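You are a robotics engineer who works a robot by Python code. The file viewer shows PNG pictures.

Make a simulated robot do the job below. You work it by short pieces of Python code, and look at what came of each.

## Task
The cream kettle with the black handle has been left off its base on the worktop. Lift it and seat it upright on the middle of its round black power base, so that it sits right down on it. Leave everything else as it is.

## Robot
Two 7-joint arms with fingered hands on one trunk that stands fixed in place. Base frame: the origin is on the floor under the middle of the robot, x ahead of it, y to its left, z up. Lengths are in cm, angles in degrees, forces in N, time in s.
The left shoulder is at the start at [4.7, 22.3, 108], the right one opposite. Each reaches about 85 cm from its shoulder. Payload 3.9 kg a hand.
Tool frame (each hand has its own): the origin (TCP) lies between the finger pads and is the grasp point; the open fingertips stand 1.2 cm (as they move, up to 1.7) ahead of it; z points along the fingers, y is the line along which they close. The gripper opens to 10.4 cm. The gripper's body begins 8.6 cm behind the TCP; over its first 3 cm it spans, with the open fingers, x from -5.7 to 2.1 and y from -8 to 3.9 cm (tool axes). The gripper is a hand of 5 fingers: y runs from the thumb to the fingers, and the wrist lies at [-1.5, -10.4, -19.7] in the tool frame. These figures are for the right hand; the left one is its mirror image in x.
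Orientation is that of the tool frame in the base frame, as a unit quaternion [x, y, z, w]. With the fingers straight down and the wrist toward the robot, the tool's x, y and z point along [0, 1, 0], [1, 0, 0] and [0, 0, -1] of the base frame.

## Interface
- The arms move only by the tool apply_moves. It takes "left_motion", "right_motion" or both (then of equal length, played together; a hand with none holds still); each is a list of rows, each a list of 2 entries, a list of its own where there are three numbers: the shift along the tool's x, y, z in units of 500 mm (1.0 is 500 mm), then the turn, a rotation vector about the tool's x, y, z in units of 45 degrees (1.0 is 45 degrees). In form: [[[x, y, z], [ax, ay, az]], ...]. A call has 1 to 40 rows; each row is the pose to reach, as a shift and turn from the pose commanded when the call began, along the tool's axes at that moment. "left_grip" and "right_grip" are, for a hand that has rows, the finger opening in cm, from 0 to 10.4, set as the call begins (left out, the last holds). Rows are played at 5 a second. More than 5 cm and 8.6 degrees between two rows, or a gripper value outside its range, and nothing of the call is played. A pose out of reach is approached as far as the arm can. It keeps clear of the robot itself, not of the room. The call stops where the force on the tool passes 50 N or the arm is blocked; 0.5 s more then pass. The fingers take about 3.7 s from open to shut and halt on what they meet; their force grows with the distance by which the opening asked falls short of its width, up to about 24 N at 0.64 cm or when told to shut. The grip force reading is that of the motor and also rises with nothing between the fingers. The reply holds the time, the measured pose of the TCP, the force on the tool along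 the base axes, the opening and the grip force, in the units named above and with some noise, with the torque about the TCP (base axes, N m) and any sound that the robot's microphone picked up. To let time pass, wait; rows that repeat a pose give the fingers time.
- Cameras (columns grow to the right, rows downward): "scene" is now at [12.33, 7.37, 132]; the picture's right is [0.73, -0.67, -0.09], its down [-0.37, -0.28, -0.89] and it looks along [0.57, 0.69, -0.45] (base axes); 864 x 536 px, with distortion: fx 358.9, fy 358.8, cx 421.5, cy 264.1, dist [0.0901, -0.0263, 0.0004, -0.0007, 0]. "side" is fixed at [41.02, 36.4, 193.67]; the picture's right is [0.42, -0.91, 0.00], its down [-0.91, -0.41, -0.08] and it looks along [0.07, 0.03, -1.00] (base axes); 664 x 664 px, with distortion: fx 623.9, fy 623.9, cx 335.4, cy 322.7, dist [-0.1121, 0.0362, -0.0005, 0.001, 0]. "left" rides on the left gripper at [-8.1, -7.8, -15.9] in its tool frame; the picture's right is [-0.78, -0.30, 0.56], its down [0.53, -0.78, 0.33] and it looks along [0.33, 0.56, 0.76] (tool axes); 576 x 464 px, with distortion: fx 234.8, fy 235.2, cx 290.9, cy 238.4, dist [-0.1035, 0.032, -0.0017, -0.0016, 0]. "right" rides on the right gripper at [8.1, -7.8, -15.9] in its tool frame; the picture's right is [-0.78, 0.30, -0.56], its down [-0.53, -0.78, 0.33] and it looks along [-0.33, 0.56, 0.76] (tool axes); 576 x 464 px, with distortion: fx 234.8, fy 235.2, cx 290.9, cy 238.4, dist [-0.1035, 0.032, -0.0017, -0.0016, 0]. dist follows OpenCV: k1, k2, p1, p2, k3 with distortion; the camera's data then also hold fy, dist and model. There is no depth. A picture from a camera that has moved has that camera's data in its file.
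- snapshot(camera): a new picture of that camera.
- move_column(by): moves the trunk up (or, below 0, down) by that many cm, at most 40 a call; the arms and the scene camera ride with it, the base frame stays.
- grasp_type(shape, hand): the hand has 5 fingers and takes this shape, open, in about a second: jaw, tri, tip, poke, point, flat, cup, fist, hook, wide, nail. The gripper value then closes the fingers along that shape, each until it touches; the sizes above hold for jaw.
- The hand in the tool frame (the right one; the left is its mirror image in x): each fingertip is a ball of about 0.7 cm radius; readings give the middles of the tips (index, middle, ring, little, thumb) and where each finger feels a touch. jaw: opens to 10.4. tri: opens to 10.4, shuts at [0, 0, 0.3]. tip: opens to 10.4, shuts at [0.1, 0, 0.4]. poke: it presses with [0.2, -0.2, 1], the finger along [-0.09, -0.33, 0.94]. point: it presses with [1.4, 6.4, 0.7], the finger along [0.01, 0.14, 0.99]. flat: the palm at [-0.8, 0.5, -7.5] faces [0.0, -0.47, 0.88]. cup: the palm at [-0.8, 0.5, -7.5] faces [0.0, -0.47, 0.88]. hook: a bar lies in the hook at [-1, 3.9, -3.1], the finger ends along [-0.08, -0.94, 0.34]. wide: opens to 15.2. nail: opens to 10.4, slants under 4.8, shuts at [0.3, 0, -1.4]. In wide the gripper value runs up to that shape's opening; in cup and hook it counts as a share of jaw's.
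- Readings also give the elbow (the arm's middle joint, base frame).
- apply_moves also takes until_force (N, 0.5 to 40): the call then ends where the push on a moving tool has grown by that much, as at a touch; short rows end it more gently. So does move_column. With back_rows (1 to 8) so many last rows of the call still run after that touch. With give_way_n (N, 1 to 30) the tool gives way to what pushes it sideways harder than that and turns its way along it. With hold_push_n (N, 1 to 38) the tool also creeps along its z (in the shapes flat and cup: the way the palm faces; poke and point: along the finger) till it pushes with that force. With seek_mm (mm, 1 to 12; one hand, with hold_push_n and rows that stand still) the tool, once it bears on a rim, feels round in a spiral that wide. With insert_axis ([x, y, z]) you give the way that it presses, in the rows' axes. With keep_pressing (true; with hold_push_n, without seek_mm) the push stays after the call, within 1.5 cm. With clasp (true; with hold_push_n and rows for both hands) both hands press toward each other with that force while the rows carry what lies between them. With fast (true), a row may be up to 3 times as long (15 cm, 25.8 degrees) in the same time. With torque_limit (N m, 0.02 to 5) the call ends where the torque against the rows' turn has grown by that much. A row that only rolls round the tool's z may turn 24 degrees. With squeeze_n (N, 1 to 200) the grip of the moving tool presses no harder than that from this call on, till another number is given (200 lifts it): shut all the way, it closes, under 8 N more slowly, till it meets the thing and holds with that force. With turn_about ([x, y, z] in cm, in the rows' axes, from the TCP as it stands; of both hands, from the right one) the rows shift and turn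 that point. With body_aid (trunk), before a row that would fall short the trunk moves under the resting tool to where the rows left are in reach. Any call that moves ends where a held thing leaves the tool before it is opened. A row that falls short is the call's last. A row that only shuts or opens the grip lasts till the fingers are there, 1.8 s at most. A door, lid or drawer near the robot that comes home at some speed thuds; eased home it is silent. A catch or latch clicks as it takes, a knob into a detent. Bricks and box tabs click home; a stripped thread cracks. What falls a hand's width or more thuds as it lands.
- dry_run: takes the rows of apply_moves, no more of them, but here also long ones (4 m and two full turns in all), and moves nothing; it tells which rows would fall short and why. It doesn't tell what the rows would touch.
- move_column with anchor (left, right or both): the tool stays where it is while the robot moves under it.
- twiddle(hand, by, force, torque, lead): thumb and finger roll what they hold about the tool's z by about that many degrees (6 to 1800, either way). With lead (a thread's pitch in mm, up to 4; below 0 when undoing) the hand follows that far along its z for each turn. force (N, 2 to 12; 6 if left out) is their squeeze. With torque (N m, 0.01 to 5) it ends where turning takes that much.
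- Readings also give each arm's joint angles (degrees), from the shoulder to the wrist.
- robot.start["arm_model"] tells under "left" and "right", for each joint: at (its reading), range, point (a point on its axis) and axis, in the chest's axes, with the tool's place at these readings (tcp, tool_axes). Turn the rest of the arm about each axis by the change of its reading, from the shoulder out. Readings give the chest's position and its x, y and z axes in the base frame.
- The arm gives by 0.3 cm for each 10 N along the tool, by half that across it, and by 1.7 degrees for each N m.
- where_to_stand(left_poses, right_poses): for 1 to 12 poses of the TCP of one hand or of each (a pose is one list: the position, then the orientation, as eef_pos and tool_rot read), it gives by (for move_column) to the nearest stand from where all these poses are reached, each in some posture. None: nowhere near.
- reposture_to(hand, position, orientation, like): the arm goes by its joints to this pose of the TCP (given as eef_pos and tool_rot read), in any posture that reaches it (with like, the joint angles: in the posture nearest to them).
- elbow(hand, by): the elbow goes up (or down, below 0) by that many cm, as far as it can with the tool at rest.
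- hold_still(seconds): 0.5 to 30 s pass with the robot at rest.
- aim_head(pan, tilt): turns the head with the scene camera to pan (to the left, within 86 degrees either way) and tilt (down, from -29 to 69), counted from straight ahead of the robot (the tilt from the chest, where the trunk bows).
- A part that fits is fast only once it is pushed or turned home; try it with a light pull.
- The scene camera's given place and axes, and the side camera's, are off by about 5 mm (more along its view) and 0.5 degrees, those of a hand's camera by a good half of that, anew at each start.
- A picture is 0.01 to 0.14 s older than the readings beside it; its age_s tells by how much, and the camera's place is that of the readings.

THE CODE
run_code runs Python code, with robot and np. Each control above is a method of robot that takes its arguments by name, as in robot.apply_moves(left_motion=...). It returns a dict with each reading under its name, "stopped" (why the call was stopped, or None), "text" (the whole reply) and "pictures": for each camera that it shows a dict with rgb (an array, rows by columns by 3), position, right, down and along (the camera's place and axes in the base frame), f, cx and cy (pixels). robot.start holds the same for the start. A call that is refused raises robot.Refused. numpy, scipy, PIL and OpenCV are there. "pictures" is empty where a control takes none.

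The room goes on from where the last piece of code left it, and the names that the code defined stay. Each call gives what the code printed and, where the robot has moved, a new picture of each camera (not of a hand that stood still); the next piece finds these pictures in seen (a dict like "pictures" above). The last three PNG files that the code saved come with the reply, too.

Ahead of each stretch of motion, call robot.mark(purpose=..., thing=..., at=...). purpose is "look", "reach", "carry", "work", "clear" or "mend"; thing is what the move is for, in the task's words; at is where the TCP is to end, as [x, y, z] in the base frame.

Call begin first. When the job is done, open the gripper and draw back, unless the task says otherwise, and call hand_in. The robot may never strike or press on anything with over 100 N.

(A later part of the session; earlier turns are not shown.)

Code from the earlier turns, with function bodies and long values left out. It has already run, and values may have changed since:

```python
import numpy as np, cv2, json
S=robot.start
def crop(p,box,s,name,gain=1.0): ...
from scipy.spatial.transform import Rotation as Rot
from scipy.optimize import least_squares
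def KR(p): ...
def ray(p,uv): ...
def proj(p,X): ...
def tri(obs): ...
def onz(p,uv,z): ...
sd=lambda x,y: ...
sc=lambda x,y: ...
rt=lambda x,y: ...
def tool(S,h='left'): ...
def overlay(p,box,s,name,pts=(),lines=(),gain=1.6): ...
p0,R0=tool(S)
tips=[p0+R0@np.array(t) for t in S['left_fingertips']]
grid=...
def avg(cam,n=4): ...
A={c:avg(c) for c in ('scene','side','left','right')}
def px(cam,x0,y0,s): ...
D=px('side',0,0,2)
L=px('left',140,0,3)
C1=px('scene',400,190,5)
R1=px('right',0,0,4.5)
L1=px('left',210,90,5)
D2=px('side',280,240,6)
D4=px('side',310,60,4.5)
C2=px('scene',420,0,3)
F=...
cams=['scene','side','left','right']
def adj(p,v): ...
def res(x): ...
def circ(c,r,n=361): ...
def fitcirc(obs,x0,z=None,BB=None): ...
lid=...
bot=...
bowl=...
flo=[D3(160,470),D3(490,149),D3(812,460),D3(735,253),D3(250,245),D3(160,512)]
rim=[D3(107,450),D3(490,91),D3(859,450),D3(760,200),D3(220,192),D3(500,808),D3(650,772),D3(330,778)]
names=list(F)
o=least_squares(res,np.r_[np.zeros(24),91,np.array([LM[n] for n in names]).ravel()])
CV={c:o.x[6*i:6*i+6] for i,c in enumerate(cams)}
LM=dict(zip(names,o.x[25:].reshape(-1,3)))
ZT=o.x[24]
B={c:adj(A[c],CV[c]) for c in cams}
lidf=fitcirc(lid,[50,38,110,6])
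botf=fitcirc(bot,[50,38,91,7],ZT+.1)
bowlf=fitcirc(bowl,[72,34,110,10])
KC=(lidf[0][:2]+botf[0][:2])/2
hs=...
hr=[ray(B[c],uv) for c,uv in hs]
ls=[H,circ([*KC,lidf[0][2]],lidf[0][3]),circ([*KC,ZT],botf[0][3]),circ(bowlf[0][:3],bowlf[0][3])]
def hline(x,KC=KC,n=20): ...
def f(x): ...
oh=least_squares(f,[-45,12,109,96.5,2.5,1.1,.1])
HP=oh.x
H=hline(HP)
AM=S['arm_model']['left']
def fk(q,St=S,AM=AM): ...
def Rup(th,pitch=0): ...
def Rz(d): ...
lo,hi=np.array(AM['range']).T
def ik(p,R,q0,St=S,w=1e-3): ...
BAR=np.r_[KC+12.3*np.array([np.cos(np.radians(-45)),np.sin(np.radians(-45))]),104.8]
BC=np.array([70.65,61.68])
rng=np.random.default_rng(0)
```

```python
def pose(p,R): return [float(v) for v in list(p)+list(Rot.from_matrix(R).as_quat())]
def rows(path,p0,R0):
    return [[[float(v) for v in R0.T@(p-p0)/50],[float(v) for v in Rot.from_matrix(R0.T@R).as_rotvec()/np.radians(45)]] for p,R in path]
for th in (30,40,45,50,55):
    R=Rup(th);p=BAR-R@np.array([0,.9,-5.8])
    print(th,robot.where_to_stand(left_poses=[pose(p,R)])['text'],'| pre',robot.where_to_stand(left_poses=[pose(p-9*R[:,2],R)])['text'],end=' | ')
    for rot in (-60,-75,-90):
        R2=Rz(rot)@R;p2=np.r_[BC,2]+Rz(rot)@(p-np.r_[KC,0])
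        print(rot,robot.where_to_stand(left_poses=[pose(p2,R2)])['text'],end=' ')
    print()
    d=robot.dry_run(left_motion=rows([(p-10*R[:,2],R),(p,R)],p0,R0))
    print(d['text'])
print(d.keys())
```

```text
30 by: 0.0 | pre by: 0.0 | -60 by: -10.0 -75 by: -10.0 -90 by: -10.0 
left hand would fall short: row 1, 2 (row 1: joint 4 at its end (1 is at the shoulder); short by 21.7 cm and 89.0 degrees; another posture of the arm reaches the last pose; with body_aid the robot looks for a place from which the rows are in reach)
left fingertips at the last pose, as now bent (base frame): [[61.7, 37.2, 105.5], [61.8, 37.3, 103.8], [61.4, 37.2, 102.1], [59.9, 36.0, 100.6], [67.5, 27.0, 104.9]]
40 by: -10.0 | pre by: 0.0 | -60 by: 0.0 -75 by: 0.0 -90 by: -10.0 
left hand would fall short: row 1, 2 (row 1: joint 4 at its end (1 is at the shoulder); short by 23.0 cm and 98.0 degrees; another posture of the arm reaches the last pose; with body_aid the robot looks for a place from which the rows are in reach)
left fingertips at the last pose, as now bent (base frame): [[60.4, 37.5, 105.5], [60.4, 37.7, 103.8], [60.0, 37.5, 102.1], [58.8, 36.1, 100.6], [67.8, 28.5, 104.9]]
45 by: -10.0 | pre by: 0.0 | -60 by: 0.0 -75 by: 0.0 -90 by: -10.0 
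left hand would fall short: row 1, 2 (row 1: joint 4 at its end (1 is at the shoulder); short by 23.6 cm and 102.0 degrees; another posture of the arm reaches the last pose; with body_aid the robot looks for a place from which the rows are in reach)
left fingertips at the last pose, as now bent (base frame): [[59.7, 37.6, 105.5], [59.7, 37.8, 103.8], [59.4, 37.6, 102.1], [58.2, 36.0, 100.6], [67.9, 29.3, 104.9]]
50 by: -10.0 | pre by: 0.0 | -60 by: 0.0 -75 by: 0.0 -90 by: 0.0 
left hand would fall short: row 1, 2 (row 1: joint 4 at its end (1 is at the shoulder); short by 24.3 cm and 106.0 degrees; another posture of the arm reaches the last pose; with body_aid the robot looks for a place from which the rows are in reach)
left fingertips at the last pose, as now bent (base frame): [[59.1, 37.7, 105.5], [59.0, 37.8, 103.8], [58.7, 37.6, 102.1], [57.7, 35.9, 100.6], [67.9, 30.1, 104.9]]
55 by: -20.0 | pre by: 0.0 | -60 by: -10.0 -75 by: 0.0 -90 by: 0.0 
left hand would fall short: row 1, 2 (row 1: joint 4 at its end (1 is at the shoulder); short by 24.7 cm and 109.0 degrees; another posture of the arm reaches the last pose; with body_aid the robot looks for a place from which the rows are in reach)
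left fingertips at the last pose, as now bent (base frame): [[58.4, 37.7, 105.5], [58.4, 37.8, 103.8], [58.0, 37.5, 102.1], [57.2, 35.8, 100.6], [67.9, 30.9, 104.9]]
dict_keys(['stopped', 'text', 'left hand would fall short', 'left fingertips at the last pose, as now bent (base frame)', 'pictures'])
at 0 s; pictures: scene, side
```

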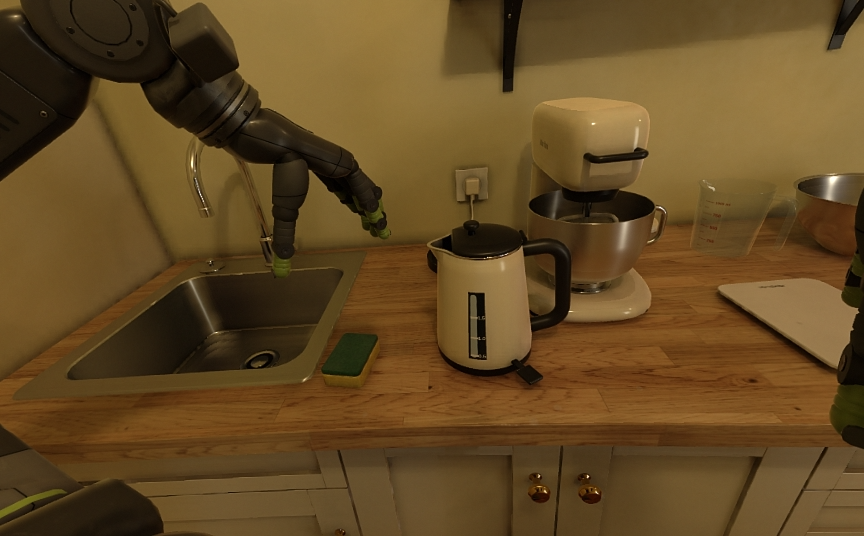

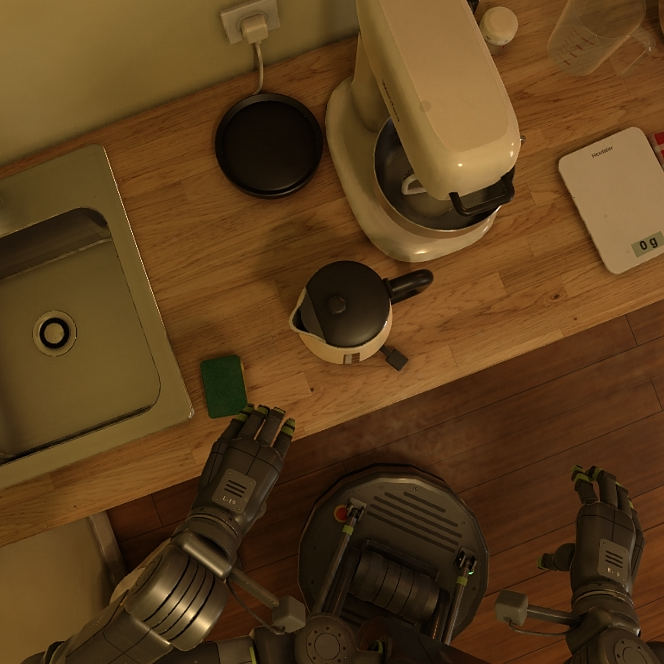

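```python
_ax=[np.array(a)/np.linalg.norm(a) for a in AM['axis']];_pt=[np.array(a) for a in AM['point']]
_K=[np.array([[0,-a[2],a[1]],[a[2],0,-a[0]],[-a[1],a[0],0]]) for a in _ax];_K2=[k@k for k in _K]
_u,_,_v=np.linalg.svd(np.array(AM['tool_axes']).T);_TA=_u@_v
def fkv(Q,St=S):
    Q=np.atleast_2d(Q);n=len(Q)
    R=np.tile(np.array(St['chest axes']).T,(n,1,1));t=np.tile(np.array(St['chest position']),(n,1));pts=[];axs=[]
    for i in range(7):
        pts.append(R@_pt[i]+t);axs.append(R@_ax[i])
        a=np.radians(Q[:,i]-AM['at'][i])[:,None,None]
        Ri=np.eye(3)+np.sin(a)*_K[i]+(1-np.cos(a))*_K2[i]
        t=np.einsum('nij,nj->ni',R,_pt[i]-Ri@_pt[i])+t;R=R@Ri
    return R@np.array(AM['tcp'])+t,R@_TA,np.stack(pts,1),np.stack(axs,1)
def jac(q,St=S):
    p,R,pts,axs=[a[0] for a in fkv(q,St)]
    return p,R,pts,np.r_[np.cross(axs,p-pts).T,20*axs.T]
def track(q,p,R,St=S,it=8):
    for _ in range(it):
        a,b,_,J=jac(q,St);e=np.r_[p-a,20*Rot.from_matrix(R@b.T).as_rotvec()]
        q=q+np.degrees(J.T@np.linalg.solve(J@J.T+.1*np.eye(6),e))
    return q
def null(p,R,q,St=S):
    q=track(q,p,R,St);prev=None;out=[]
    for k in range(170):
        J=jac(q,St)[3];n=np.linalg.svd(J)[2][-1]
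        if prev is not None and n@prev<0:n=-n
        prev=n;q=track(q+6*n,p,R,St,3);qq=(q+180)%360-180
        if k%3==0 and (qq[:4]>lo[:4]-3).all() and (qq[:4]<hi[:4]+3).all(): print('   ',qq.round(),fkv(q,St)[2][0,3].round(),'ok' if ((qq>lo)&(qq<hi)).all() else '')
th=50;R=Rup(th);p=BAR-R@np.array([0,.9,-5.8])
print('grasp');null(p,R,np.array([65,0,-20,65,-80,-100,154.]))
print('pre');null(p-9*R[:,2],R,np.array([65,0,-20,65,-80,-100,154.]))
rot=-75;R2=Rz(rot)@R;p2=np.r_[BC,2]+Rz(rot)@(p-np.r_[KC,0])
print('place');null(p2,R2,np.array([56,10,33,84,23,-48,55.]))
```

```text
grasp
    [  63.    1.  -23.   66.  -78. -108.  151.] [33. 22. 91.] ok
    [  66.    7.  -34.   66.  -67. -114.  154.] [33. 25. 93.] ok
    [  70.   11.  -44.   66.  -55. -120.  157.] [34. 27. 94.] 
    [  74.   15.  -55.   66.  -44. -125.  162.] [35. 29. 97.] 
    [  79.   18.  -65.   66.  -32. -128.  168.] [35. 31. 99.] 
    [  84.   20.  -75.   66.  -20. -131.  174.] [ 35.  32. 101.] 
    [  89.   20.  -85.   66.   -7. -132. -179.] [ 36.  32. 104.] 
    [  95.   21.  -94.   66.    5. -132. -172.] [ 36.  32. 106.] 
    [ 100.   20. -104.   66.   17. -131. -165.] [ 36.  32. 109.] 
    [ 105.   18. -114.   66.   30. -129. -159.] [ 36.  31. 111.] 
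    [ 110.   16. -124.   66.   42. -125. -153.] [ 36.  30. 114.] 
    [ 114.   12. -135.   66.   53. -121. -148.] [ 36.  28. 116.] 
    [ 118.    7. -145.   66.   65. -115. -144.] [ 36.  25. 118.] 
    [  62.  -24.   19.   66. -118.  -81.  155.] [30. 10. 92.] 
    [  61.  -17.    8.   66. -108.  -88.  152.] [31. 13. 91.] ok
    [ 60. -11.  -3.  66. -97. -95. 151.] [31. 16. 90.] ok
    [  61.   -4.  -14.   66.  -87. -102.  151.] [32. 20. 90.] ok
    [  63.    2.  -25.   66.  -76. -109.  152.] [33. 23. 91.] ok
    [  67.    8.  -35.   66.  -65. -115.  154.] [33. 26. 93.] 
    [  71.   12.  -46.   66.  -53. -121.  158.] [34. 28. 95.] 
    [  75.   16.  -56.   66.  -42. -125.  163.] [35. 30. 97.] 
    [  80.   18.  -67.   66.  -30. -129.  169.] [35. 31. 99.] 
    [  85.   20.  -76.   66.  -17. -131.  175.] [ 35.  32. 102.] 
    [  90.   21.  -86.   66.   -5. -132. -178.] [ 36.  32. 104.] 
    [  95.   20.  -96.   66.    7. -132. -171.] [ 36.  32. 107.] 
    [ 101.   20. -106.   66.   20. -131. -164.] [ 36.  32. 109.] 
    [ 106.   18. -116.   66.   32. -128. -158.] [ 36.  31. 112.] 
    [ 110.   15. -126.   66.   44. -125. -152.] [ 36.  29. 114.] 
    [ 115.   11. -136.   66.   55. -120. -147.] [ 36.  27. 116.] 
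    [ 119.    6. -147.   66.   67. -114. -143.] [ 36.  25. 118.] ok
pre
    [  57.   -3.  -29.   78.  -85. -117.  143.] [31. 20. 88.] 
    [  61.    3.  -39.   78.  -75. -125.  144.] [32. 23. 90.] 
    [  66.    8.  -48.   78.  -64. -132.  148.] [33. 26. 92.] 
    [  72.   12.  -58.   78.  -52. -138.  153.] [34. 28. 95.] 
    [  77.   15.  -66.   78.  -40. -142.  159.] [35. 29. 98.] 
    [  82.   17.  -75.   78.  -28. -145.  167.] [ 36.  30. 100.] 
    [  87.   17.  -82.   78.  -15. -147.  176.] [ 36.  30. 102.] 
    [  91.   18.  -89.   78.   -2. -148. -176.] [ 36.  31. 105.] 
    [  96.   18.  -97.   78.   11. -147. -167.] [ 36.  30. 107.] 
    [ 101.   17. -104.   78.   24. -146. -158.] [ 37.  30. 109.] 
    [ 106.   15. -112.   78.   37. -143. -150.] [ 36.  29. 112.] 
    [ 111.   13. -121.   78.   49. -139. -143.] [ 36.  28. 115.] 
    [ 116.    9. -130.   78.   61. -133. -138.] [ 36.  26. 117.] 
    [ 121.    4. -139.   78.   72. -126. -134.] [ 35.  24. 120.] 
    [ 125.   -2. -149.   78.   83. -119. -132.] [ 34.  20. 122.] 
    [  52.  -20.   -7.   78. -106.  -98.  145.] [28. 11. 88.] ok
    [  54.  -12.  -17.   78.  -97. -106.  143.] [29. 15. 87.] ok
    [  56.   -5.  -27.   78.  -87. -115.  142.] [30. 19. 88.] ok
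    [  60.    2.  -36.   78.  -77. -123.  144.] [32. 22. 90.] 
    [  65.    7.  -46.   78.  -67. -130.  147.] [33. 25. 92.] 
    [  70.   11.  -56.   78.  -55. -136.  151.] [34. 27. 94.] 
    [  76.   14.  -64.   78.  -43. -141.  158.] [35. 29. 97.] 
    [  81.   16.  -73.   78.  -31. -144.  165.] [35. 30. 99.] 
    [  85.   17.  -80.   78.  -18. -147.  174.] [ 36.  30. 102.] 
    [  90.   18.  -88.   78.   -5. -148. -178.] [ 36.  31. 104.] 
    [  95.   18.  -95.   78.    8. -147. -169.] [ 36.  30. 107.] 
    [ 100.   17. -102.   78.   21. -146. -160.] [ 37.  30. 109.] 
    [ 105.   16. -110.   78.   34. -144. -152.] [ 37.  29. 111.] 
    [ 110.   13. -118.   78.   46. -140. -145.] [ 36.  28. 114.] 
    [ 115.   10. -127.   78.   58. -135. -139.] [ 36.  27. 117.] 
    [ 120.    6. -137.   78.   70. -128. -134.] [ 35.  24. 119.] 
    [ 124.   -0. -147.   78.   80. -121. -132.] [ 35.  21. 121.] 
place
    [ 53.  13.  31.  86.  24. -48.  59.] [29. 31. 87.] ok
    [ 49.  21.  22.  86.  26. -44.  71.] [26. 35. 87.] ok
    [ 47.  29.  13.  86.  26. -40.  84.] [24. 39. 87.] ok
    [ 45.  37.   4.  86.  25. -37.  96.] [22. 42. 89.] ok
    [ 45.  45.  -5.  86.  22. -33. 109.] [20. 45. 91.] ok
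    [ 47.  52. -14.  86.  19. -31. 123.] [19. 48. 93.] ok
    [ 50.  57. -24.  86.  14. -29. 135.] [18. 50. 96.] ok
    [ 55.  62. -34.  86.  10. -28. 147.] [18. 51. 98.] ok
    [ 62.  65. -46.  86.   5. -27. 158.] [ 18.  52. 101.] ok
    [ 70.  68. -58.  86.   1. -27. 167.] [ 17.  52. 103.] ok
    [ 79.  70. -70.  86.  -3. -27. 176.] [ 17.  52. 105.] 
    [  88.   70.  -83.   86.   -6.  -27. -176.] [ 17.  53. 106.] 
    [  98.   70.  -96.   86.   -9.  -28. -169.] [ 18.  53. 108.] ok
    [ 107.   70. -109.   86.  -13.  -28. -161.] [ 18.  52. 110.] ok
    [ 117.   68. -121.   86.  -16.  -29. -153.] [ 18.  52. 112.] ok
    [ 125.   66. -134.   86.  -18.  -31. -145.] [ 18.  52. 114.] ok
    [ 132.   62. -146.   86.  -21.  -32. -135.] [ 19.  51. 116.] ok
    [131.   8. 144.  86. -17. -57. -54.] [ 32.  28. 125.] ok
    [125.   2. 134.  86. -14. -59. -43.] [ 34.  25. 122.] ok
    [118.  -4. 123.  86.  -9. -61. -32.] [ 36.  22. 119.] ok
    [110.  -8. 112.  86.  -5. -62. -22.] [ 37.  20. 115.] ok
    [102. -10. 101.  86.  -0. -63. -11.] [ 37.  18. 110.] ok
    [ 94. -11.  90.  86.   4. -62.  -1.] [ 37.  18. 106.] ok
    [ 85. -10.  79.  86.   9. -61.   9.] [ 37.  18. 102.] ok
    [ 77.  -8.  68.  86.  13. -60.  19.] [36. 20. 97.] ok
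    [ 69.  -4.  57.  86.  17. -57.  30.] [34. 22. 94.] ok
    [ 62.   2.  46.  86.  20. -54.  41.] [32. 25. 90.] ok
    [ 57.   8.  37.  86.  23. -51.  52.] [30. 28. 88.] ok
    [ 52.  16.  27.  86.  25. -47.  64.] [28. 32. 87.] ok
    [ 48.  24.  18.  86.  26. -43.  76.] [25. 36. 87.] ok
    [ 46.  32.   9.  86.  26. -39.  88.] [23. 40. 88.] ok
    [ 45.  40.   1.  86.  24. -35. 101.] [21. 44. 89.] ok
    [ 46.  47.  -8.  86.  21. -32. 114.] [20. 46. 92.] ok
    [ 48.  54. -18.  86.  17. -30. 127.] [19. 48. 94.] ok
    [ 52.  59. -28.  86.  13. -28. 140.] [18. 50. 97.] ok
    [ 58.  63. -39.  86.   8. -27. 151.] [18. 51. 99.] ok
    [ 65.  66. -50.  86.   3. -27. 161.] [ 17.  52. 101.] ok
    [ 73.  69. -62.  86.  -1. -27. 171.] [ 17.  52. 103.] ok
    [ 82.  70. -75.  86.  -4. -27. 179.] [ 17.  53. 105.] 
    [  92.   70.  -88.   86.   -8.  -27. -173.] [ 17.  53. 107.] 
    [ 101.   70. -100.   86.  -11.  -28. -166.] [ 18.  53. 109.] ok
    [ 111.   69. -113.   86.  -14.  -29. -158.] [ 18.  52. 110.] ok
    [ 120.   67. -126.   86.  -17.  -30. -150.] [ 18.  52. 112.] ok
    [ 128.   64. -139.   86.  -20.  -31. -141.] [ 19.  51. 115.] ok
    [134.  13. 150.  86. -20. -55. -61.] [ 31.  31. 126.]
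at 0 s; pictures: none, as the robot has not moved
```

```python
PN=np.array([0,-.47,.88]);PN/=np.linalg.norm(PN)
def Rdn(th,al=12):
    t=np.radians(th);z=np.array([np.cos(t),np.sin(t),0]);x=np.array([0,0,1.]);R=np.c_[x,np.cross(z,x),z]
    return R@Rot.from_rotvec(PN*np.radians(al)).as_matrix()
CAM=np.array([-8.1,-7.8,-15.9]);WR=np.array([1.5,-10.4,-19.7])
def slerp(Ra,Rb,s): return Rot.from_rotvec(s*Rot.from_matrix(Rb@Ra.T).as_rotvec()).as_matrix()@Ra
th=85;R=Rdn(th);p=np.r_[BAR[:2],103.3]-R@np.array([1.8,.9,-5.8])
print(p,'cam',p+R@CAM,'wrist',p+R@WR)
pre=p-8*R[:,2]
q=np.array(S['left_joint angles'])
for s in np.linspace(0,1,21):
    q=track(q,p0+(pre-p0)*s,slerp(R0,R,s))
    if round(s*20)%4==0: print(q.round(),fkv(q)[2][0,3].round(),fkv(q)[2][0,5].round())
print('pre');null(pre,R,q)
rot=-70;R2=Rz(rot)@R;p2=np.r_[BC,2]+Rz(rot)@(p-np.r_[KC,0])
for s in np.linspace(0,1,21):
    q=track(q,np.r_[KC+(BC-KC)*s,4*min(1,5*s)]+Rz(rot*s)@(p-np.r_[KC,0]),Rz(rot*s)@R)
    if round(s*20)%4==0: print(q.round(),fkv(q)[2][0,3].round(),fkv(q)[2][0,5].round())
print(robot.dry_run(left_motion=rows([(pre,R),(p,R),(p2,R2)],p0,R0))['text'])
```

```text
[ 58.01  35.71 101.14] cam [47.59 20.01 96.2 ] wrist [ 46.59  17.27 106.44]
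[ 56. 123.  -2. 116. 123. -85.  20.] [ -7.  50. 121.] [ 17.  41. 138.]
[ 34. 131.   9. 123. 112. -73.  25.] [ -3.  47. 128.] [ 23.  33. 134.]
[ 14. 144.  17. 125. 100. -63.  34.] [  4.  41. 135.] [ 29.  26. 129.]
[ -4. 160.  20. 122.  87. -62.  45.] [ 13.  33. 138.] [ 35.  19. 123.]
[-20. 175.  21. 114.  79. -66.  50.] [ 21.  24. 136.] [ 41.  13. 115.]
[-36. 188.  17. 101.  74. -72.  48.] [ 28.  17. 130.] [ 46.   9. 107.]
pre
[-36. 181.   9. 103.  64. -66.  52.] [ 29.  22. 130.] [ 47.  17. 106.]
[-29. 173.   4. 106.  44. -54.  53.] [ 26.  26. 133.] [ 46.  23. 110.]
[-28. 160.   1. 105.  18. -46.  58.] [ 24.  33. 132.] [ 45.  31. 110.]
[-27. 143.   3.  99. -11. -32.  60.] [ 21.  42. 129.] [ 45.  39. 110.]
[-39. 118.  31.  84. -50.  -5.  67.] [ 18.  51. 118.] [ 47.  48. 110.]
[-86. 114. 101.  58. -35.  34.  23.] [ 20.  52. 108.] [ 49.  58. 110.]
left hand would fall short: row 1 (row 1: joint 1, 2, 6 at its end (1 is at the shoulder); short by 3.3 cm and 8.0 degrees; another posture of the arm reaches the last pose; with body_aid the robot looks for a place from which the rows are in reach)
left fingertips at the last pose, as now bent (base frame): [[72.3, 47.7, 101.6], [72.6, 47.4, 103.2], [72.5, 46.9, 104.9], [70.8, 46.5, 106.6], [69.4, 58.7, 104.4]]
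at 0 s; pictures: scene, side
```

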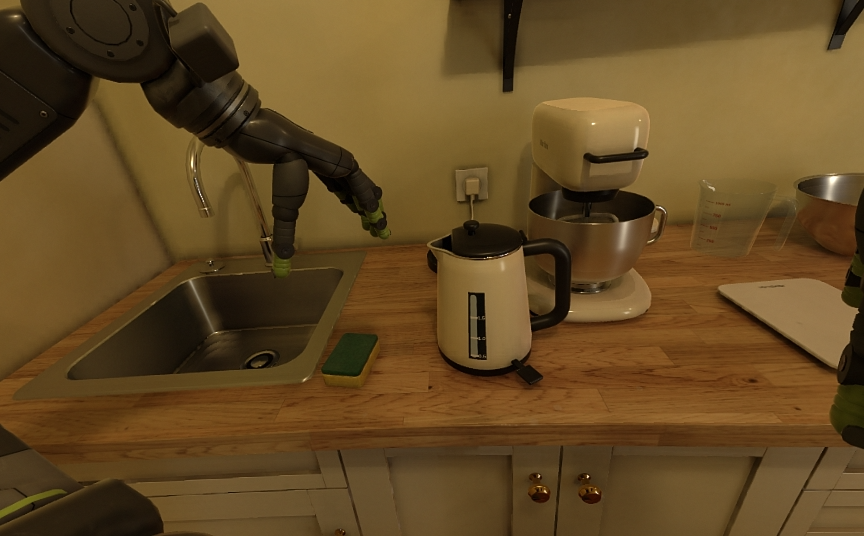

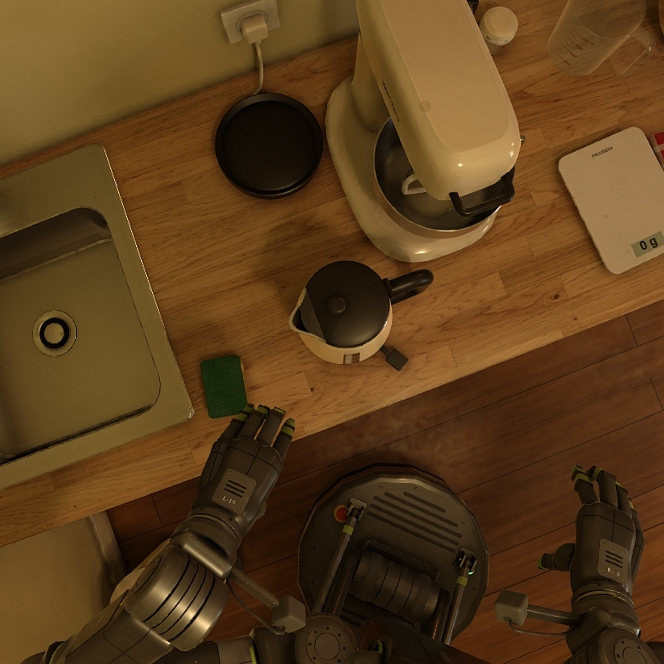

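```python
def null(p,R,q,St=S,N=110):
    q=track(q,p,R,St,20);prev=None
    for k in range(N):
        J=jac(q,St)[3];n=np.linalg.svd(J)[2][-1]
        if prev is not None and n@prev<0:n=-n
        prev=n;q=track(q+6*n,p,R,St,3);qq=(q+180)%360-180
        if k%3==0: print('   ',qq.round(),fkv(q,St)[2][0,3].round(),'ok' if ((qq>lo)&(qq<hi)).all() else '')
for nm,pp,RR in (('pre',p-6*R[:,2],R),('grasp',p,R),('place',p2,R2)):
    q,e=ik(pp,RR,np.array([70,30,-60,100,100,-80,50.]));print(nm,q,e);null(pp,RR,q,N=90)
print('flipped');null(p,R,np.array([-36,181,9,103,64,-66,52.]),N=90)
```

```text
pre [ 114.87   29.64 -114.86  101.66   31.48 -109.75   18.99] 0.0002678555021567121
    [ 117.   29. -118.  102.   34. -108.   21.] [ 33.  36. 117.] ok
    [ 125.   24. -129.  102.   42. -103.   28.] [ 32.  34. 121.] ok
    [ 131.   18. -139.  102.   50.  -96.   35.] [ 32.  31. 124.] ok
    [ 137.   11. -148.  102.   58.  -89.   40.] [ 31.  28. 127.] 
    [ 141.    3. -157.  102.   65.  -80.   45.] [ 30.  23. 129.] 
    [ 144.   -7. -166.  102.   72.  -70.   49.] [ 28.  18. 131.] 
    [ 146.  -16. -174.  102.   78.  -60.   52.] [ 27.  13. 130.] 
    [146. -26. 177. 102.  85. -49.  54.] [ 26.   8. 129.] 
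    [145. -35. 168. 102.  92. -39.  55.] [ 24.   4. 127.] 
    [142. -43. 159. 102. 100. -30.  53.] [ 23.   0. 124.] 
    [137. -50. 149. 102. 110. -23.  49.] [ 23.  -2. 121.] 
    [132. -54. 140. 102. 121. -18.  41.] [ 22.  -3. 118.] 
    [128. -57. 133. 102. 133. -14.  32.] [ 22.  -4. 117.] 
    [123. -59. 127. 102. 145. -12.  22.] [ 22.  -5. 115.] 
    [120. -60. 121. 102. 158. -11.  11.] [ 22.  -5. 114.] 
    [116. -61. 117. 102. 170. -10.  -0.] [ 21.  -5. 113.] 
    [ 113.  -62.  112.  102. -177.  -10.  -12.] [ 21.  -6. 112.] 
    [ 109.  -62.  107.  102. -164.  -11.  -23.] [ 21.  -6. 111.] 
    [ 104.  -63.  101.  102. -152.  -11.  -34.] [ 21.  -6. 110.] 
    [  99.  -63.   94.  102. -140.  -13.  -44.] [ 21.  -6. 108.] 
    [  93.  -63.   86.  102. -129.  -15.  -53.] [ 21.  -6. 107.] 
    [  85.  -63.   76.  102. -119.  -18.  -60.] [ 21.  -6. 105.] 
    [  76.  -61.   64.  102. -111.  -22.  -66.] [ 21.  -5. 103.] 
    [  68.  -58.   52.  102. -103.  -28.  -70.] [ 21.  -5. 100.] 
    [ 60. -54.  40. 102. -96. -34. -72.] [22. -3. 97.] 
    [ 53. -48.  28. 102. -90. -42. -73.] [22. -1. 94.] 
    [ 49. -40.  18. 102. -84. -51. -72.] [23.  2. 90.] 
    [ 46. -31.   8. 102. -77. -61. -70.] [24.  6. 87.] 
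    [ 45. -22.  -1. 102. -71. -71. -67.] [25. 10. 85.] ok
    [ 46. -12.  -9. 102. -64. -81. -63.] [26. 15. 84.] ok
grasp [ 110.7    39.81 -110.66  103.28   23.06 -105.55   12.82] 0.000299726125947318
    [ 113.   39. -114.  103.   25. -105.   15.] [ 30.  42. 115.] ok
    [ 122.   35. -126.  103.   33. -101.   22.] [ 30.  40. 118.] ok
    [ 129.   30. -137.  103.   40.  -96.   29.] [ 30.  38. 122.] ok
    [ 135.   23. -147.  103.   47.  -89.   36.] [ 30.  34. 125.] ok
    [ 139.   15. -156.  103.   54.  -81.   42.] [ 30.  30. 128.] 
    [ 143.    6. -165.  103.   60.  -73.   48.] [ 29.  25. 130.] 
    [ 144.   -4. -174.  103.   65.  -63.   54.] [ 28.  20. 131.] 
    [145. -14. 177. 103.  71. -53.  58.] [ 28.  15. 130.] 
    [143. -24. 168. 103.  76. -43.  62.] [ 27.  10. 128.] 
    [140. -33. 158. 103.  80. -33.  66.] [ 26.   5. 126.] 
    [135. -41. 148. 103.  85. -24.  69.] [ 26.   2. 122.] 
    [128. -47. 136. 103.  90. -15.  70.] [ 25.  -1. 119.] 
    [121. -51. 124. 103.  97.  -8.  68.] [ 25.  -2. 116.] 
    [115. -53. 117. 103. 109.  -4.  59.] [ 25.  -3. 114.] 
    [113. -54. 114. 103. 121.  -3.  47.] [ 25.  -3. 113.] 
    [112. -54. 112. 103. 134.  -2.  35.] [ 25.  -3. 113.] 
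    [111. -54. 111. 103. 147.  -2.  22.] [ 25.  -3. 112.] 
    [111. -54. 111. 103. 160.  -1.  10.] [ 25.  -3. 112.] 
    [110. -54. 110. 103. 173.  -1.  -3.] [ 25.  -3. 112.] 
    [ 110.  -55.  109.  103. -174.   -1.  -15.] [ 25.  -3. 112.] 
    [ 109.  -55.  109.  103. -162.   -1.  -28.] [ 25.  -3. 112.] 
    [ 109.  -55.  108.  103. -149.   -2.  -41.] [ 25.  -3. 112.] 
    [ 108.  -55.  107.  103. -136.   -2.  -53.] [ 25.  -3. 111.] 
    [ 107.  -55.  105.  103. -123.   -3.  -66.] [ 25.  -3. 111.] 
    [ 105.  -55.  102.  103. -110.   -4.  -77.] [ 25.  -3. 110.] 
    [ 99. -56.  95. 103. -99.  -7. -86.] [ 25.  -4. 108.] 
    [ 90. -56.  83. 103. -92. -13. -89.] [ 25.  -4. 106.] 
    [ 80. -54.  70. 103. -88. -19. -89.] [ 24.  -3. 103.] 
    [ 71. -52.  57. 103. -84. -26. -88.] [24. -2. 99.] 
    [ 62. -47.  44. 103. -80. -33. -86.] [25. -1. 96.] 
place [  63.1    53.13  -17.83   58.57   99.68  -49.66 -143.34] 0.0013838995930448338
    [  62.   51.  -14.   59.   96.  -52. -143.] [23. 48. 98.] ok
    [  61.   46.   -2.   59.   86.  -58. -143.] [24. 46. 96.] ok
    [  62.   40.    9.   59.   75.  -64. -144.] [26. 44. 95.] ok
    [  64.   33.   20.   59.   64.  -71. -147.] [28. 41. 95.] ok
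    [  67.   28.   31.   59.   53.  -77. -151.] [30. 38. 95.] ok
    [  71.   22.   41.   59.   42.  -82. -155.] [32. 36. 96.] ok
    [  76.   18.   51.   59.   31.  -86. -161.] [34. 34. 98.] ok
    [  81.   14.   62.   59.   20.  -89. -167.] [ 35.  32. 100.] ok
    [  87.   12.   72.   59.    8.  -91. -174.] [ 36.  31. 103.] 
    [ 93.  11.  82.  59.  -3. -91. 180.] [ 36.  30. 106.] 
    [100.  10.  93.  59. -14. -90. 173.] [ 36.  30. 109.] 
    [106.  11. 103.  59. -26. -88. 167.] [ 36.  31. 112.] ok
    [112.  13. 114.  59. -37. -84. 161.] [ 35.  32. 115.] ok
    [118.  16. 125.  59. -48. -79. 156.] [ 34.  33. 118.] ok
    [123.  20. 135.  59. -59. -74. 152.] [ 32.  35. 120.] ok
    [127.  25. 146.  59. -70. -68. 148.] [ 31.  38. 121.] ok
    [131.  31. 156.  59. -81. -61. 146.] [ 29.  40. 122.] 
    [133.  37. 166.  59. -92. -54. 146.] [ 27.  43. 122.] 
    [ 135.   43.  177.   59. -104.  -48.  147.] [ 25.  45. 121.] 
    [ 134.   48. -173.   59. -116.  -42.  150.] [ 23.  47. 120.] 
    [ 133.   53. -162.   59. -128.  -38.  154.] [ 22.  48. 118.] 
    [ 130.   57. -152.   59. -140.  -34.  160.] [ 21.  49. 117.] 
    [ 126.   60. -141.   59. -152.  -32.  166.] [ 21.  50. 115.] ok
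    [ 121.   63. -131.   59. -164.  -31.  172.] [ 20.  51. 113.] 
    [ 115.   64. -120.   59. -175.  -30.  179.] [ 20.  51. 112.] 
    [ 109.   66. -108.   59.  174.  -30. -175.] [ 20.  51. 111.] 
    [ 102.   66.  -97.   59.  164.  -31. -169.] [ 20.  52. 109.] ok
    [  95.   66.  -85.   59.  154.  -32. -164.] [ 20.  52. 108.] ok
    [  88.   66.  -73.   59.  144.  -33. -158.] [ 20.  51. 106.] ok
    [  81.   64.  -61.   59.  134.  -36. -154.] [ 20.  51. 105.] ok
flipped
    [ -36. -176.    6.  103.   66.  -63.   54.] [ 28.  20. 131.] 
    [ -35. -166.   -3.  103.   71.  -53.   58.] [ 28.  14. 130.] 
    [ -37. -156.  -12.  103.   76.  -43.   63.] [ 27.  10. 128.] 
    [ -40. -147.  -22.  103.   80.  -33.   66.] [ 26.   5. 126.] 
    [ -45. -139.  -33.  103.   85.  -23.   69.] [ 26.   2. 122.] 
    [ -52. -133.  -44.  103.   90.  -15.   70.] [ 25.  -1. 119.] 
    [ -60. -129.  -56.  103.   97.   -8.   67.] [ 25.  -2. 116.] 
    [ -65. -127.  -63.  103.  109.   -4.   59.] [ 25.  -3. 114.] 
    [ -67. -126.  -66.  103.  122.   -3.   47.] [ 25.  -3. 113.] 
    [ -68. -126.  -68.  103.  135.   -2.   34.] [ 25.  -3. 113.] 
    [ -69. -126.  -69.  103.  148.   -2.   22.] [ 25.  -3. 112.] 
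    [ -69. -126.  -69.  103.  160.   -1.    9.] [ 25.  -3. 112.] 
    [ -70. -126.  -70.  103.  173.   -1.   -3.] [ 25.  -3. 112.] 
    [ -70. -125.  -71.  103. -174.   -1.  -16.] [ 25.  -3. 112.] 
    [ -71. -125.  -71.  103. -161.   -1.  -28.] [ 25.  -3. 112.] 
    [ -71. -125.  -72.  103. -148.   -2.  -41.] [ 25.  -3. 112.] 
    [ -72. -125.  -73.  103. -135.   -2.  -54.] [ 25.  -3. 111.] 
    [ -73. -125.  -75.  103. -122.   -3.  -66.] [ 25.  -3. 111.] 
    [ -76. -125.  -78.  103. -110.   -4.  -78.] [ 25.  -3. 110.] 
    [ -81. -124.  -85.  103.  -98.   -7.  -86.] [ 25.  -4. 108.] 
    [ -91. -124.  -98.  103.  -92.  -13.  -89.] [ 25.  -4. 106.] 
    [-100. -126. -111.  103.  -87.  -19.  -89.] [ 24.  -3. 102.] 
    [-110. -129. -124.  103.  -84.  -26.  -88.] [24. -2. 99.] 
    [-118. -133. -136.  103.  -80.  -33.  -85.] [25. -1. 96.] 
    [-125. -139. -148.  103.  -76.  -42.  -83.] [25.  2. 92.] 
    [-130. -147. -159.  103.  -72.  -51.  -79.] [25.  5. 89.] 
    [-133. -157. -168.  103.  -67.  -61.  -75.] [25. 10. 86.] 
    [-134. -166. -177.  103.  -61.  -70.  -69.] [26. 15. 84.] 
    [-134. -176.  174.  103.  -55.  -79.  -64.] [27. 20. 84.] 
    [-132.  174.  166.  103.  -48.  -88.  -57.] [27. 25. 84.]
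at 0 s; pictures: none, as the robot has not moved
```

```python
robot.mark(purpose='reach',thing='the cream kettle with the black handle',at=[58.0,35.7,101.1])
r=robot.grasp_type(shape='hook',hand='left');print(r['text'])
ST=r
def snap(c,n=2): return adj(avg(c,n),CV[c])
p0,R0=tool(r)
tips=[p0+R0@np.array(t) for t in r['left_fingertips']]
HK={c:snap(c,3) for c in ('scene','side','left')}
overlay(HK['scene'],(200,70,420,300),4.5,'a.png',tips,grid,gain=2)
overlay(HK['side'],(170,380,330,540),6,'b.png',tips,gain=1.8)
overlay(HK['left'],(90,150,350,410),4,'c.png',tips,gain=1.8)
```

```text
clock: 1.6
left_eef_pos: [27.26, 39.43, 117.79]
left_tool_rot: [0.707, 0.708, 0.0, 0.002]
left_wrist_force: [0.7, 0.5, 0.3]
left_wrist_torque: [0.0, 0.01, 0.02]
left_grip_width: 4.01
left_finger_force: 0.1
left_shape: hook
left_fingertips: [[-0.79, 3.41, -1.66], [0.95, 3.98, -0.98], [2.81, 3.37, -1.38], [4.68, 2.46, -2.64], [-4.69, 4.93, -4.25]]
left_joint angles: [54.9, 123.4, -1.6, 115.7, 123.9, -84.7, 20.6]
left_elbow: [-7.22, 49.99, 121.87]
right_eef_pos: [36.62, 3.84, 118.52]
right_tool_rot: [0.707, 0.707, -0.002, 0.0]
right_wrist_force: [0.4, 0.1, 1.0]
right_wrist_torque: [-0.02, 0.0, 0.0]
right_grip_width: 10.38
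right_finger_force: 0.0
right_shape: jaw
right_fingertips: [[0.58, 5.72, 0.23], [-1.07, 5.92, 0.37], [-2.76, 5.92, 0.03], [-4.34, 5.68, -1.94], [-0.02, -5.92, 0.23]]
right_joint angles: [134.2, 9.8, -69.1, 97.6, -87.3, 110.6, -91.8]
right_elbow: [30.33, -26.13, 128.26]
trunk travel left (down, up): [-20.2, 19.0]
chest position: [0.62, 0.29, 108.57]
chest axes: [[0.9916, -0.0002, -0.129], [0.0, 1.0, -0.0019], [0.129, 0.0019, 0.9916]]
head pan, tilt: [47.7, 21.9]
at 2 s; pictures: scene, left, side, a.png, b.png, c.png
```

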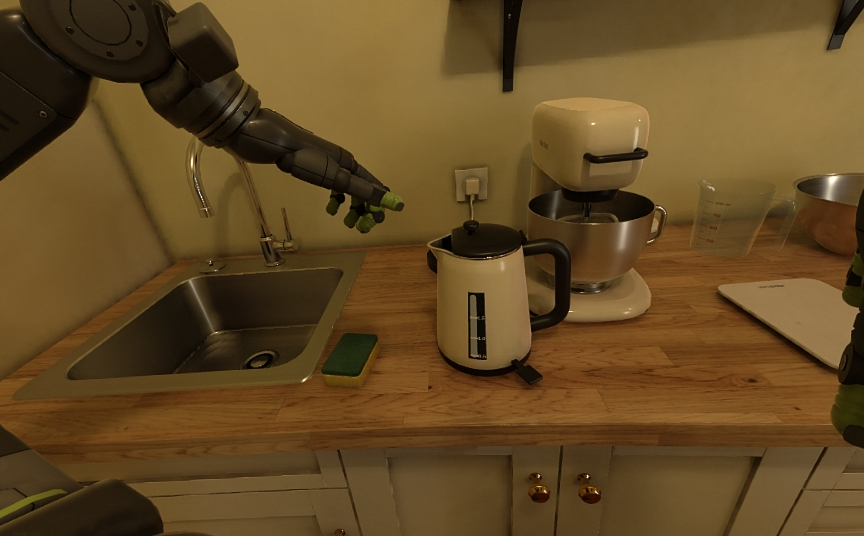

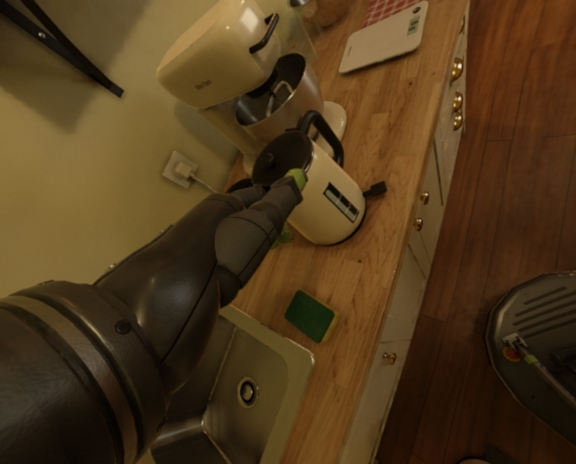

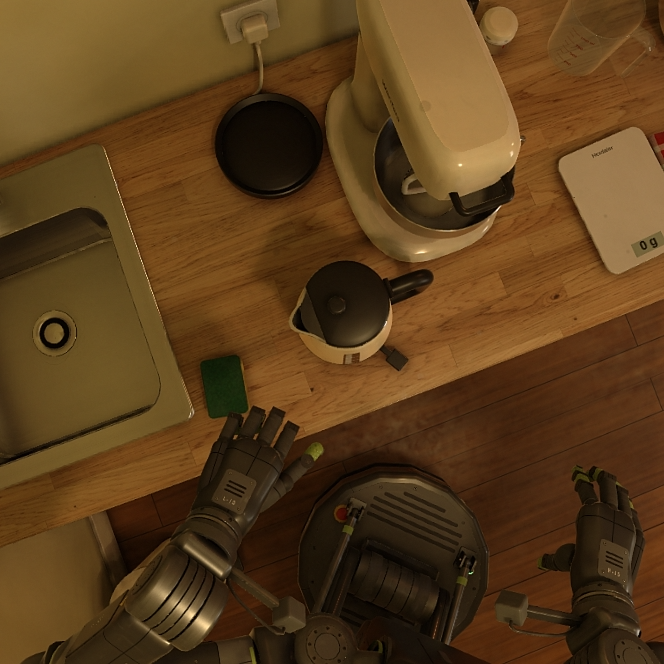

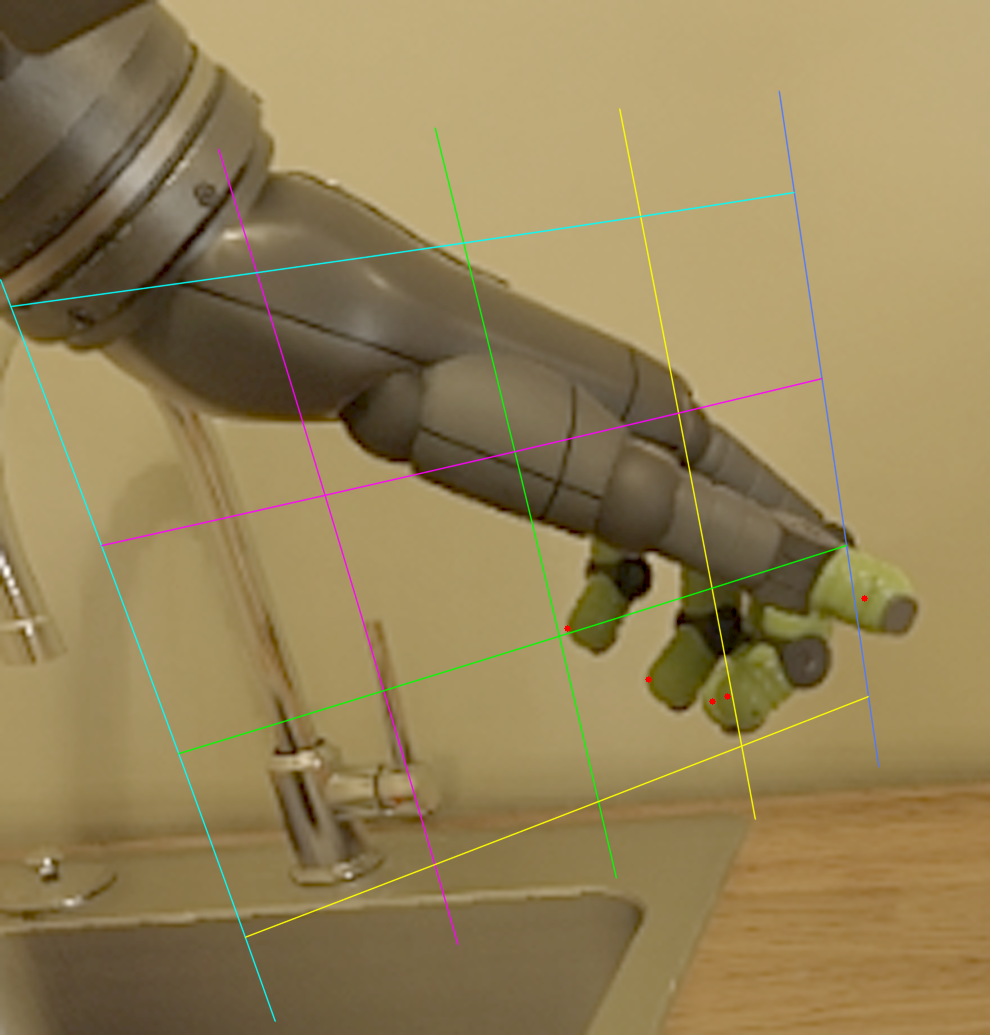

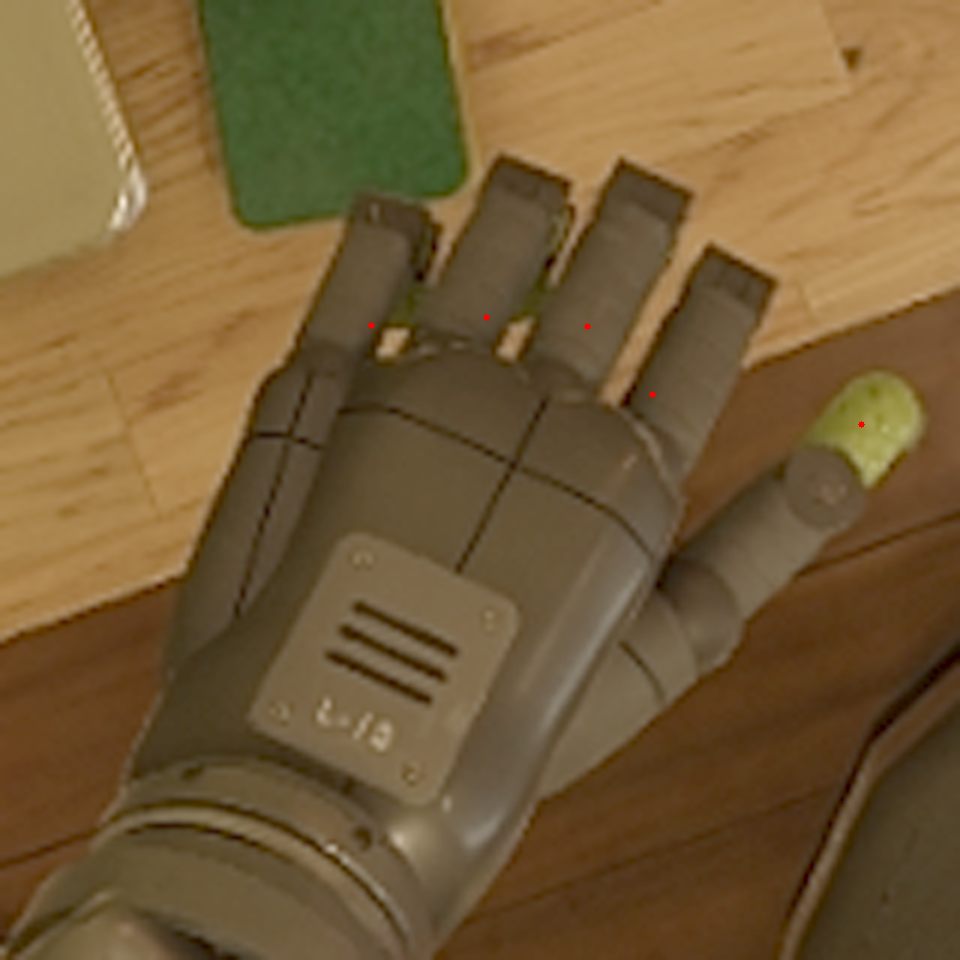

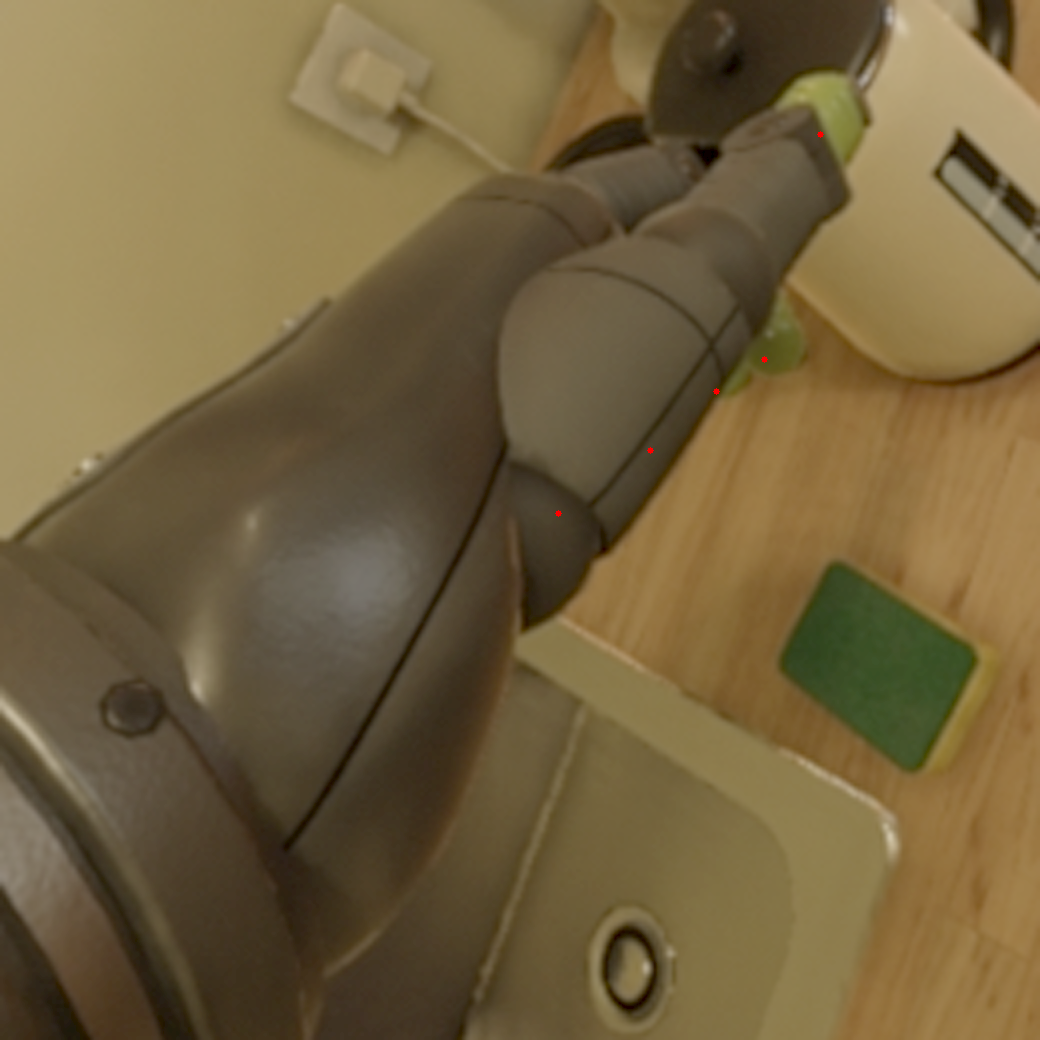

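```python
hc=px('scene',200,70,4.5);hd=px('side',170,380,6);hl=px('left',90,150,4)
def tt(obs,rad=None):
    X,e=tri([(HK[c],uv) for c,uv in obs]);T=R0.T@(X-p0)
    rr=None if rad is None else round(rad/4.5/358.9*((X-HK['scene']['position'])@HK['scene']['along'])/1.05,2)
    return T,e,rr,'over palm',round((T-[0,.5,-7.5])@PN,2)
print('thumb tip',tt([hc(885,597),hd(882,412),hl(825,112)],38))
print('thumb mcp',tt([hc(640,495),hd(697,610),hl(718,272)],52))
print('thumb meta',tt([hc(490,430),hd(600,690),hl(615,385)],76))
print('thumb meta',tt([hc(490,430),hl(615,385)],76))
print('thumb base',tt([hc(395,412),hl(540,545)],50))
print('index tip',tt([hc(738,698),hl(778,345)],34))
print('index pip',tt([hc(815,560),hd(730,295)],38))
print('index mcp',tt([hc(635,418),hd(630,490)],67))
# seam cross on the side of the index knuckle, and lower outline of the hand, on planes of tool x
def onx(c,uv,x):
    o_,d=ray(HK[c],uv);o_=R0.T@(o_-p0);d=R0.T@d;T=o_+d*(x-o_[0])/d[0];return T,round((T-[0,.5,-7.5])@PN,2)
for u in [(200,404),(280,420),(500,450),(560,478),(620,485),(670,470)]: print(u,onx(*hc(*u),-1),onx(*hc(*u),1))
for u in [(530,490),(580,540),(600,548)]: print(u,onx(*hc(*u),4.7))
print('idx dip',onx(*hc(805,660),-1.7),'little dip',onx(*hc(632,577),3.9),'jaw pip',onx(*hc(773,608),-1.7),'jaw dip',onx(*hc(817,692),-1.4))
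```

```text
thumb tip (array([-4.97,  5.3 , -4.24]), array([0.02, 0.01, 0.02]), np.float64(0.79), 'over palm', np.float64(0.62))
thumb mcp (array([-3.32,  0.94, -7.23]), array([0.1 , 0.09, 0.05]), np.float64(1.0), 'over palm', np.float64(0.03))
thumb meta (array([-2.27, -1.01, -8.77]), array([0.39, 0.35, 0.09]), np.float64(1.41), 'over palm', np.float64(-0.41))
thumb meta (array([-2.61, -1.45, -9.05]), array([0.13, 0.13]), np.float64(1.39), 'over palm', np.float64(-0.44))
thumb base (array([-1.43, -2.8 , -9.44]), array([0.03, 0.03]), np.float64(0.91), 'over palm', np.float64(-0.16))
index tip (array([-1.22,  3.45, -1.7 ]), array([0.02, 0.02]), np.float64(0.76), 'over palm', np.float64(3.72))
index pip (array([-1.43,  6.08, -4.33]), array([0.03, 0.03]), np.float64(0.85), 'over palm', np.float64(0.17))
index mcp (array([-1.26,  2.48, -8.29]), array([0.22, 0.22]), np.float64(1.36), 'over palm', np.float64(-1.63))
(200, 404) (array([ -1.  ,  -5.92, -10.15]), np.float64(0.69)) (array([ 1.  , -5.33, -9.88]), np.float64(0.65))
(280, 420) (array([-1.  , -4.69, -9.64]), np.float64(0.56)) (array([ 1.  , -4.02, -9.34]), np.float64(0.51))
(500, 450) (array([-1.  , -0.74, -8.28]), np.float64(-0.11)) (array([ 1.  ,  0.18, -7.9 ]), np.float64(-0.2))
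(560, 478) (array([-1.  ,  0.39, -7.48]), np.float64(0.07)) (array([ 1.  ,  1.38, -7.04]), np.float64(-0.01))
(620, 485) (array([-1.  ,  1.7 , -7.04]), np.float64(-0.16)) (array([ 1.  ,  2.77, -6.57]), np.float64(-0.25))
(670, 470) (array([-1.  ,  2.96, -7.08]), np.float64(-0.78)) (array([ 1.  ,  4.11, -6.61]), np.float64(-0.92))
(530, 490) (array([ 4.7 ,  2.37, -6.12]), np.float64(0.33))
(580, 540) (array([ 4.7 ,  3.35, -4.66]), np.float64(1.16))
(600, 548) (array([ 4.7 ,  3.84, -4.33]), np.float64(1.22))
idx dip (array([-1.7 ,  5.13, -2.2 ]), np.float64(2.49)) little dip (array([ 3.9 ,  4.12, -3.63]), np.float64(1.71)) jaw pip (array([-1.7 ,  4.5 , -3.66]), np.float64(1.5)) jaw dip (array([-1.4 ,  5.52, -1.21]), np.float64(3.18))
at 2 s; pictures: none, as the robot has not moved
```

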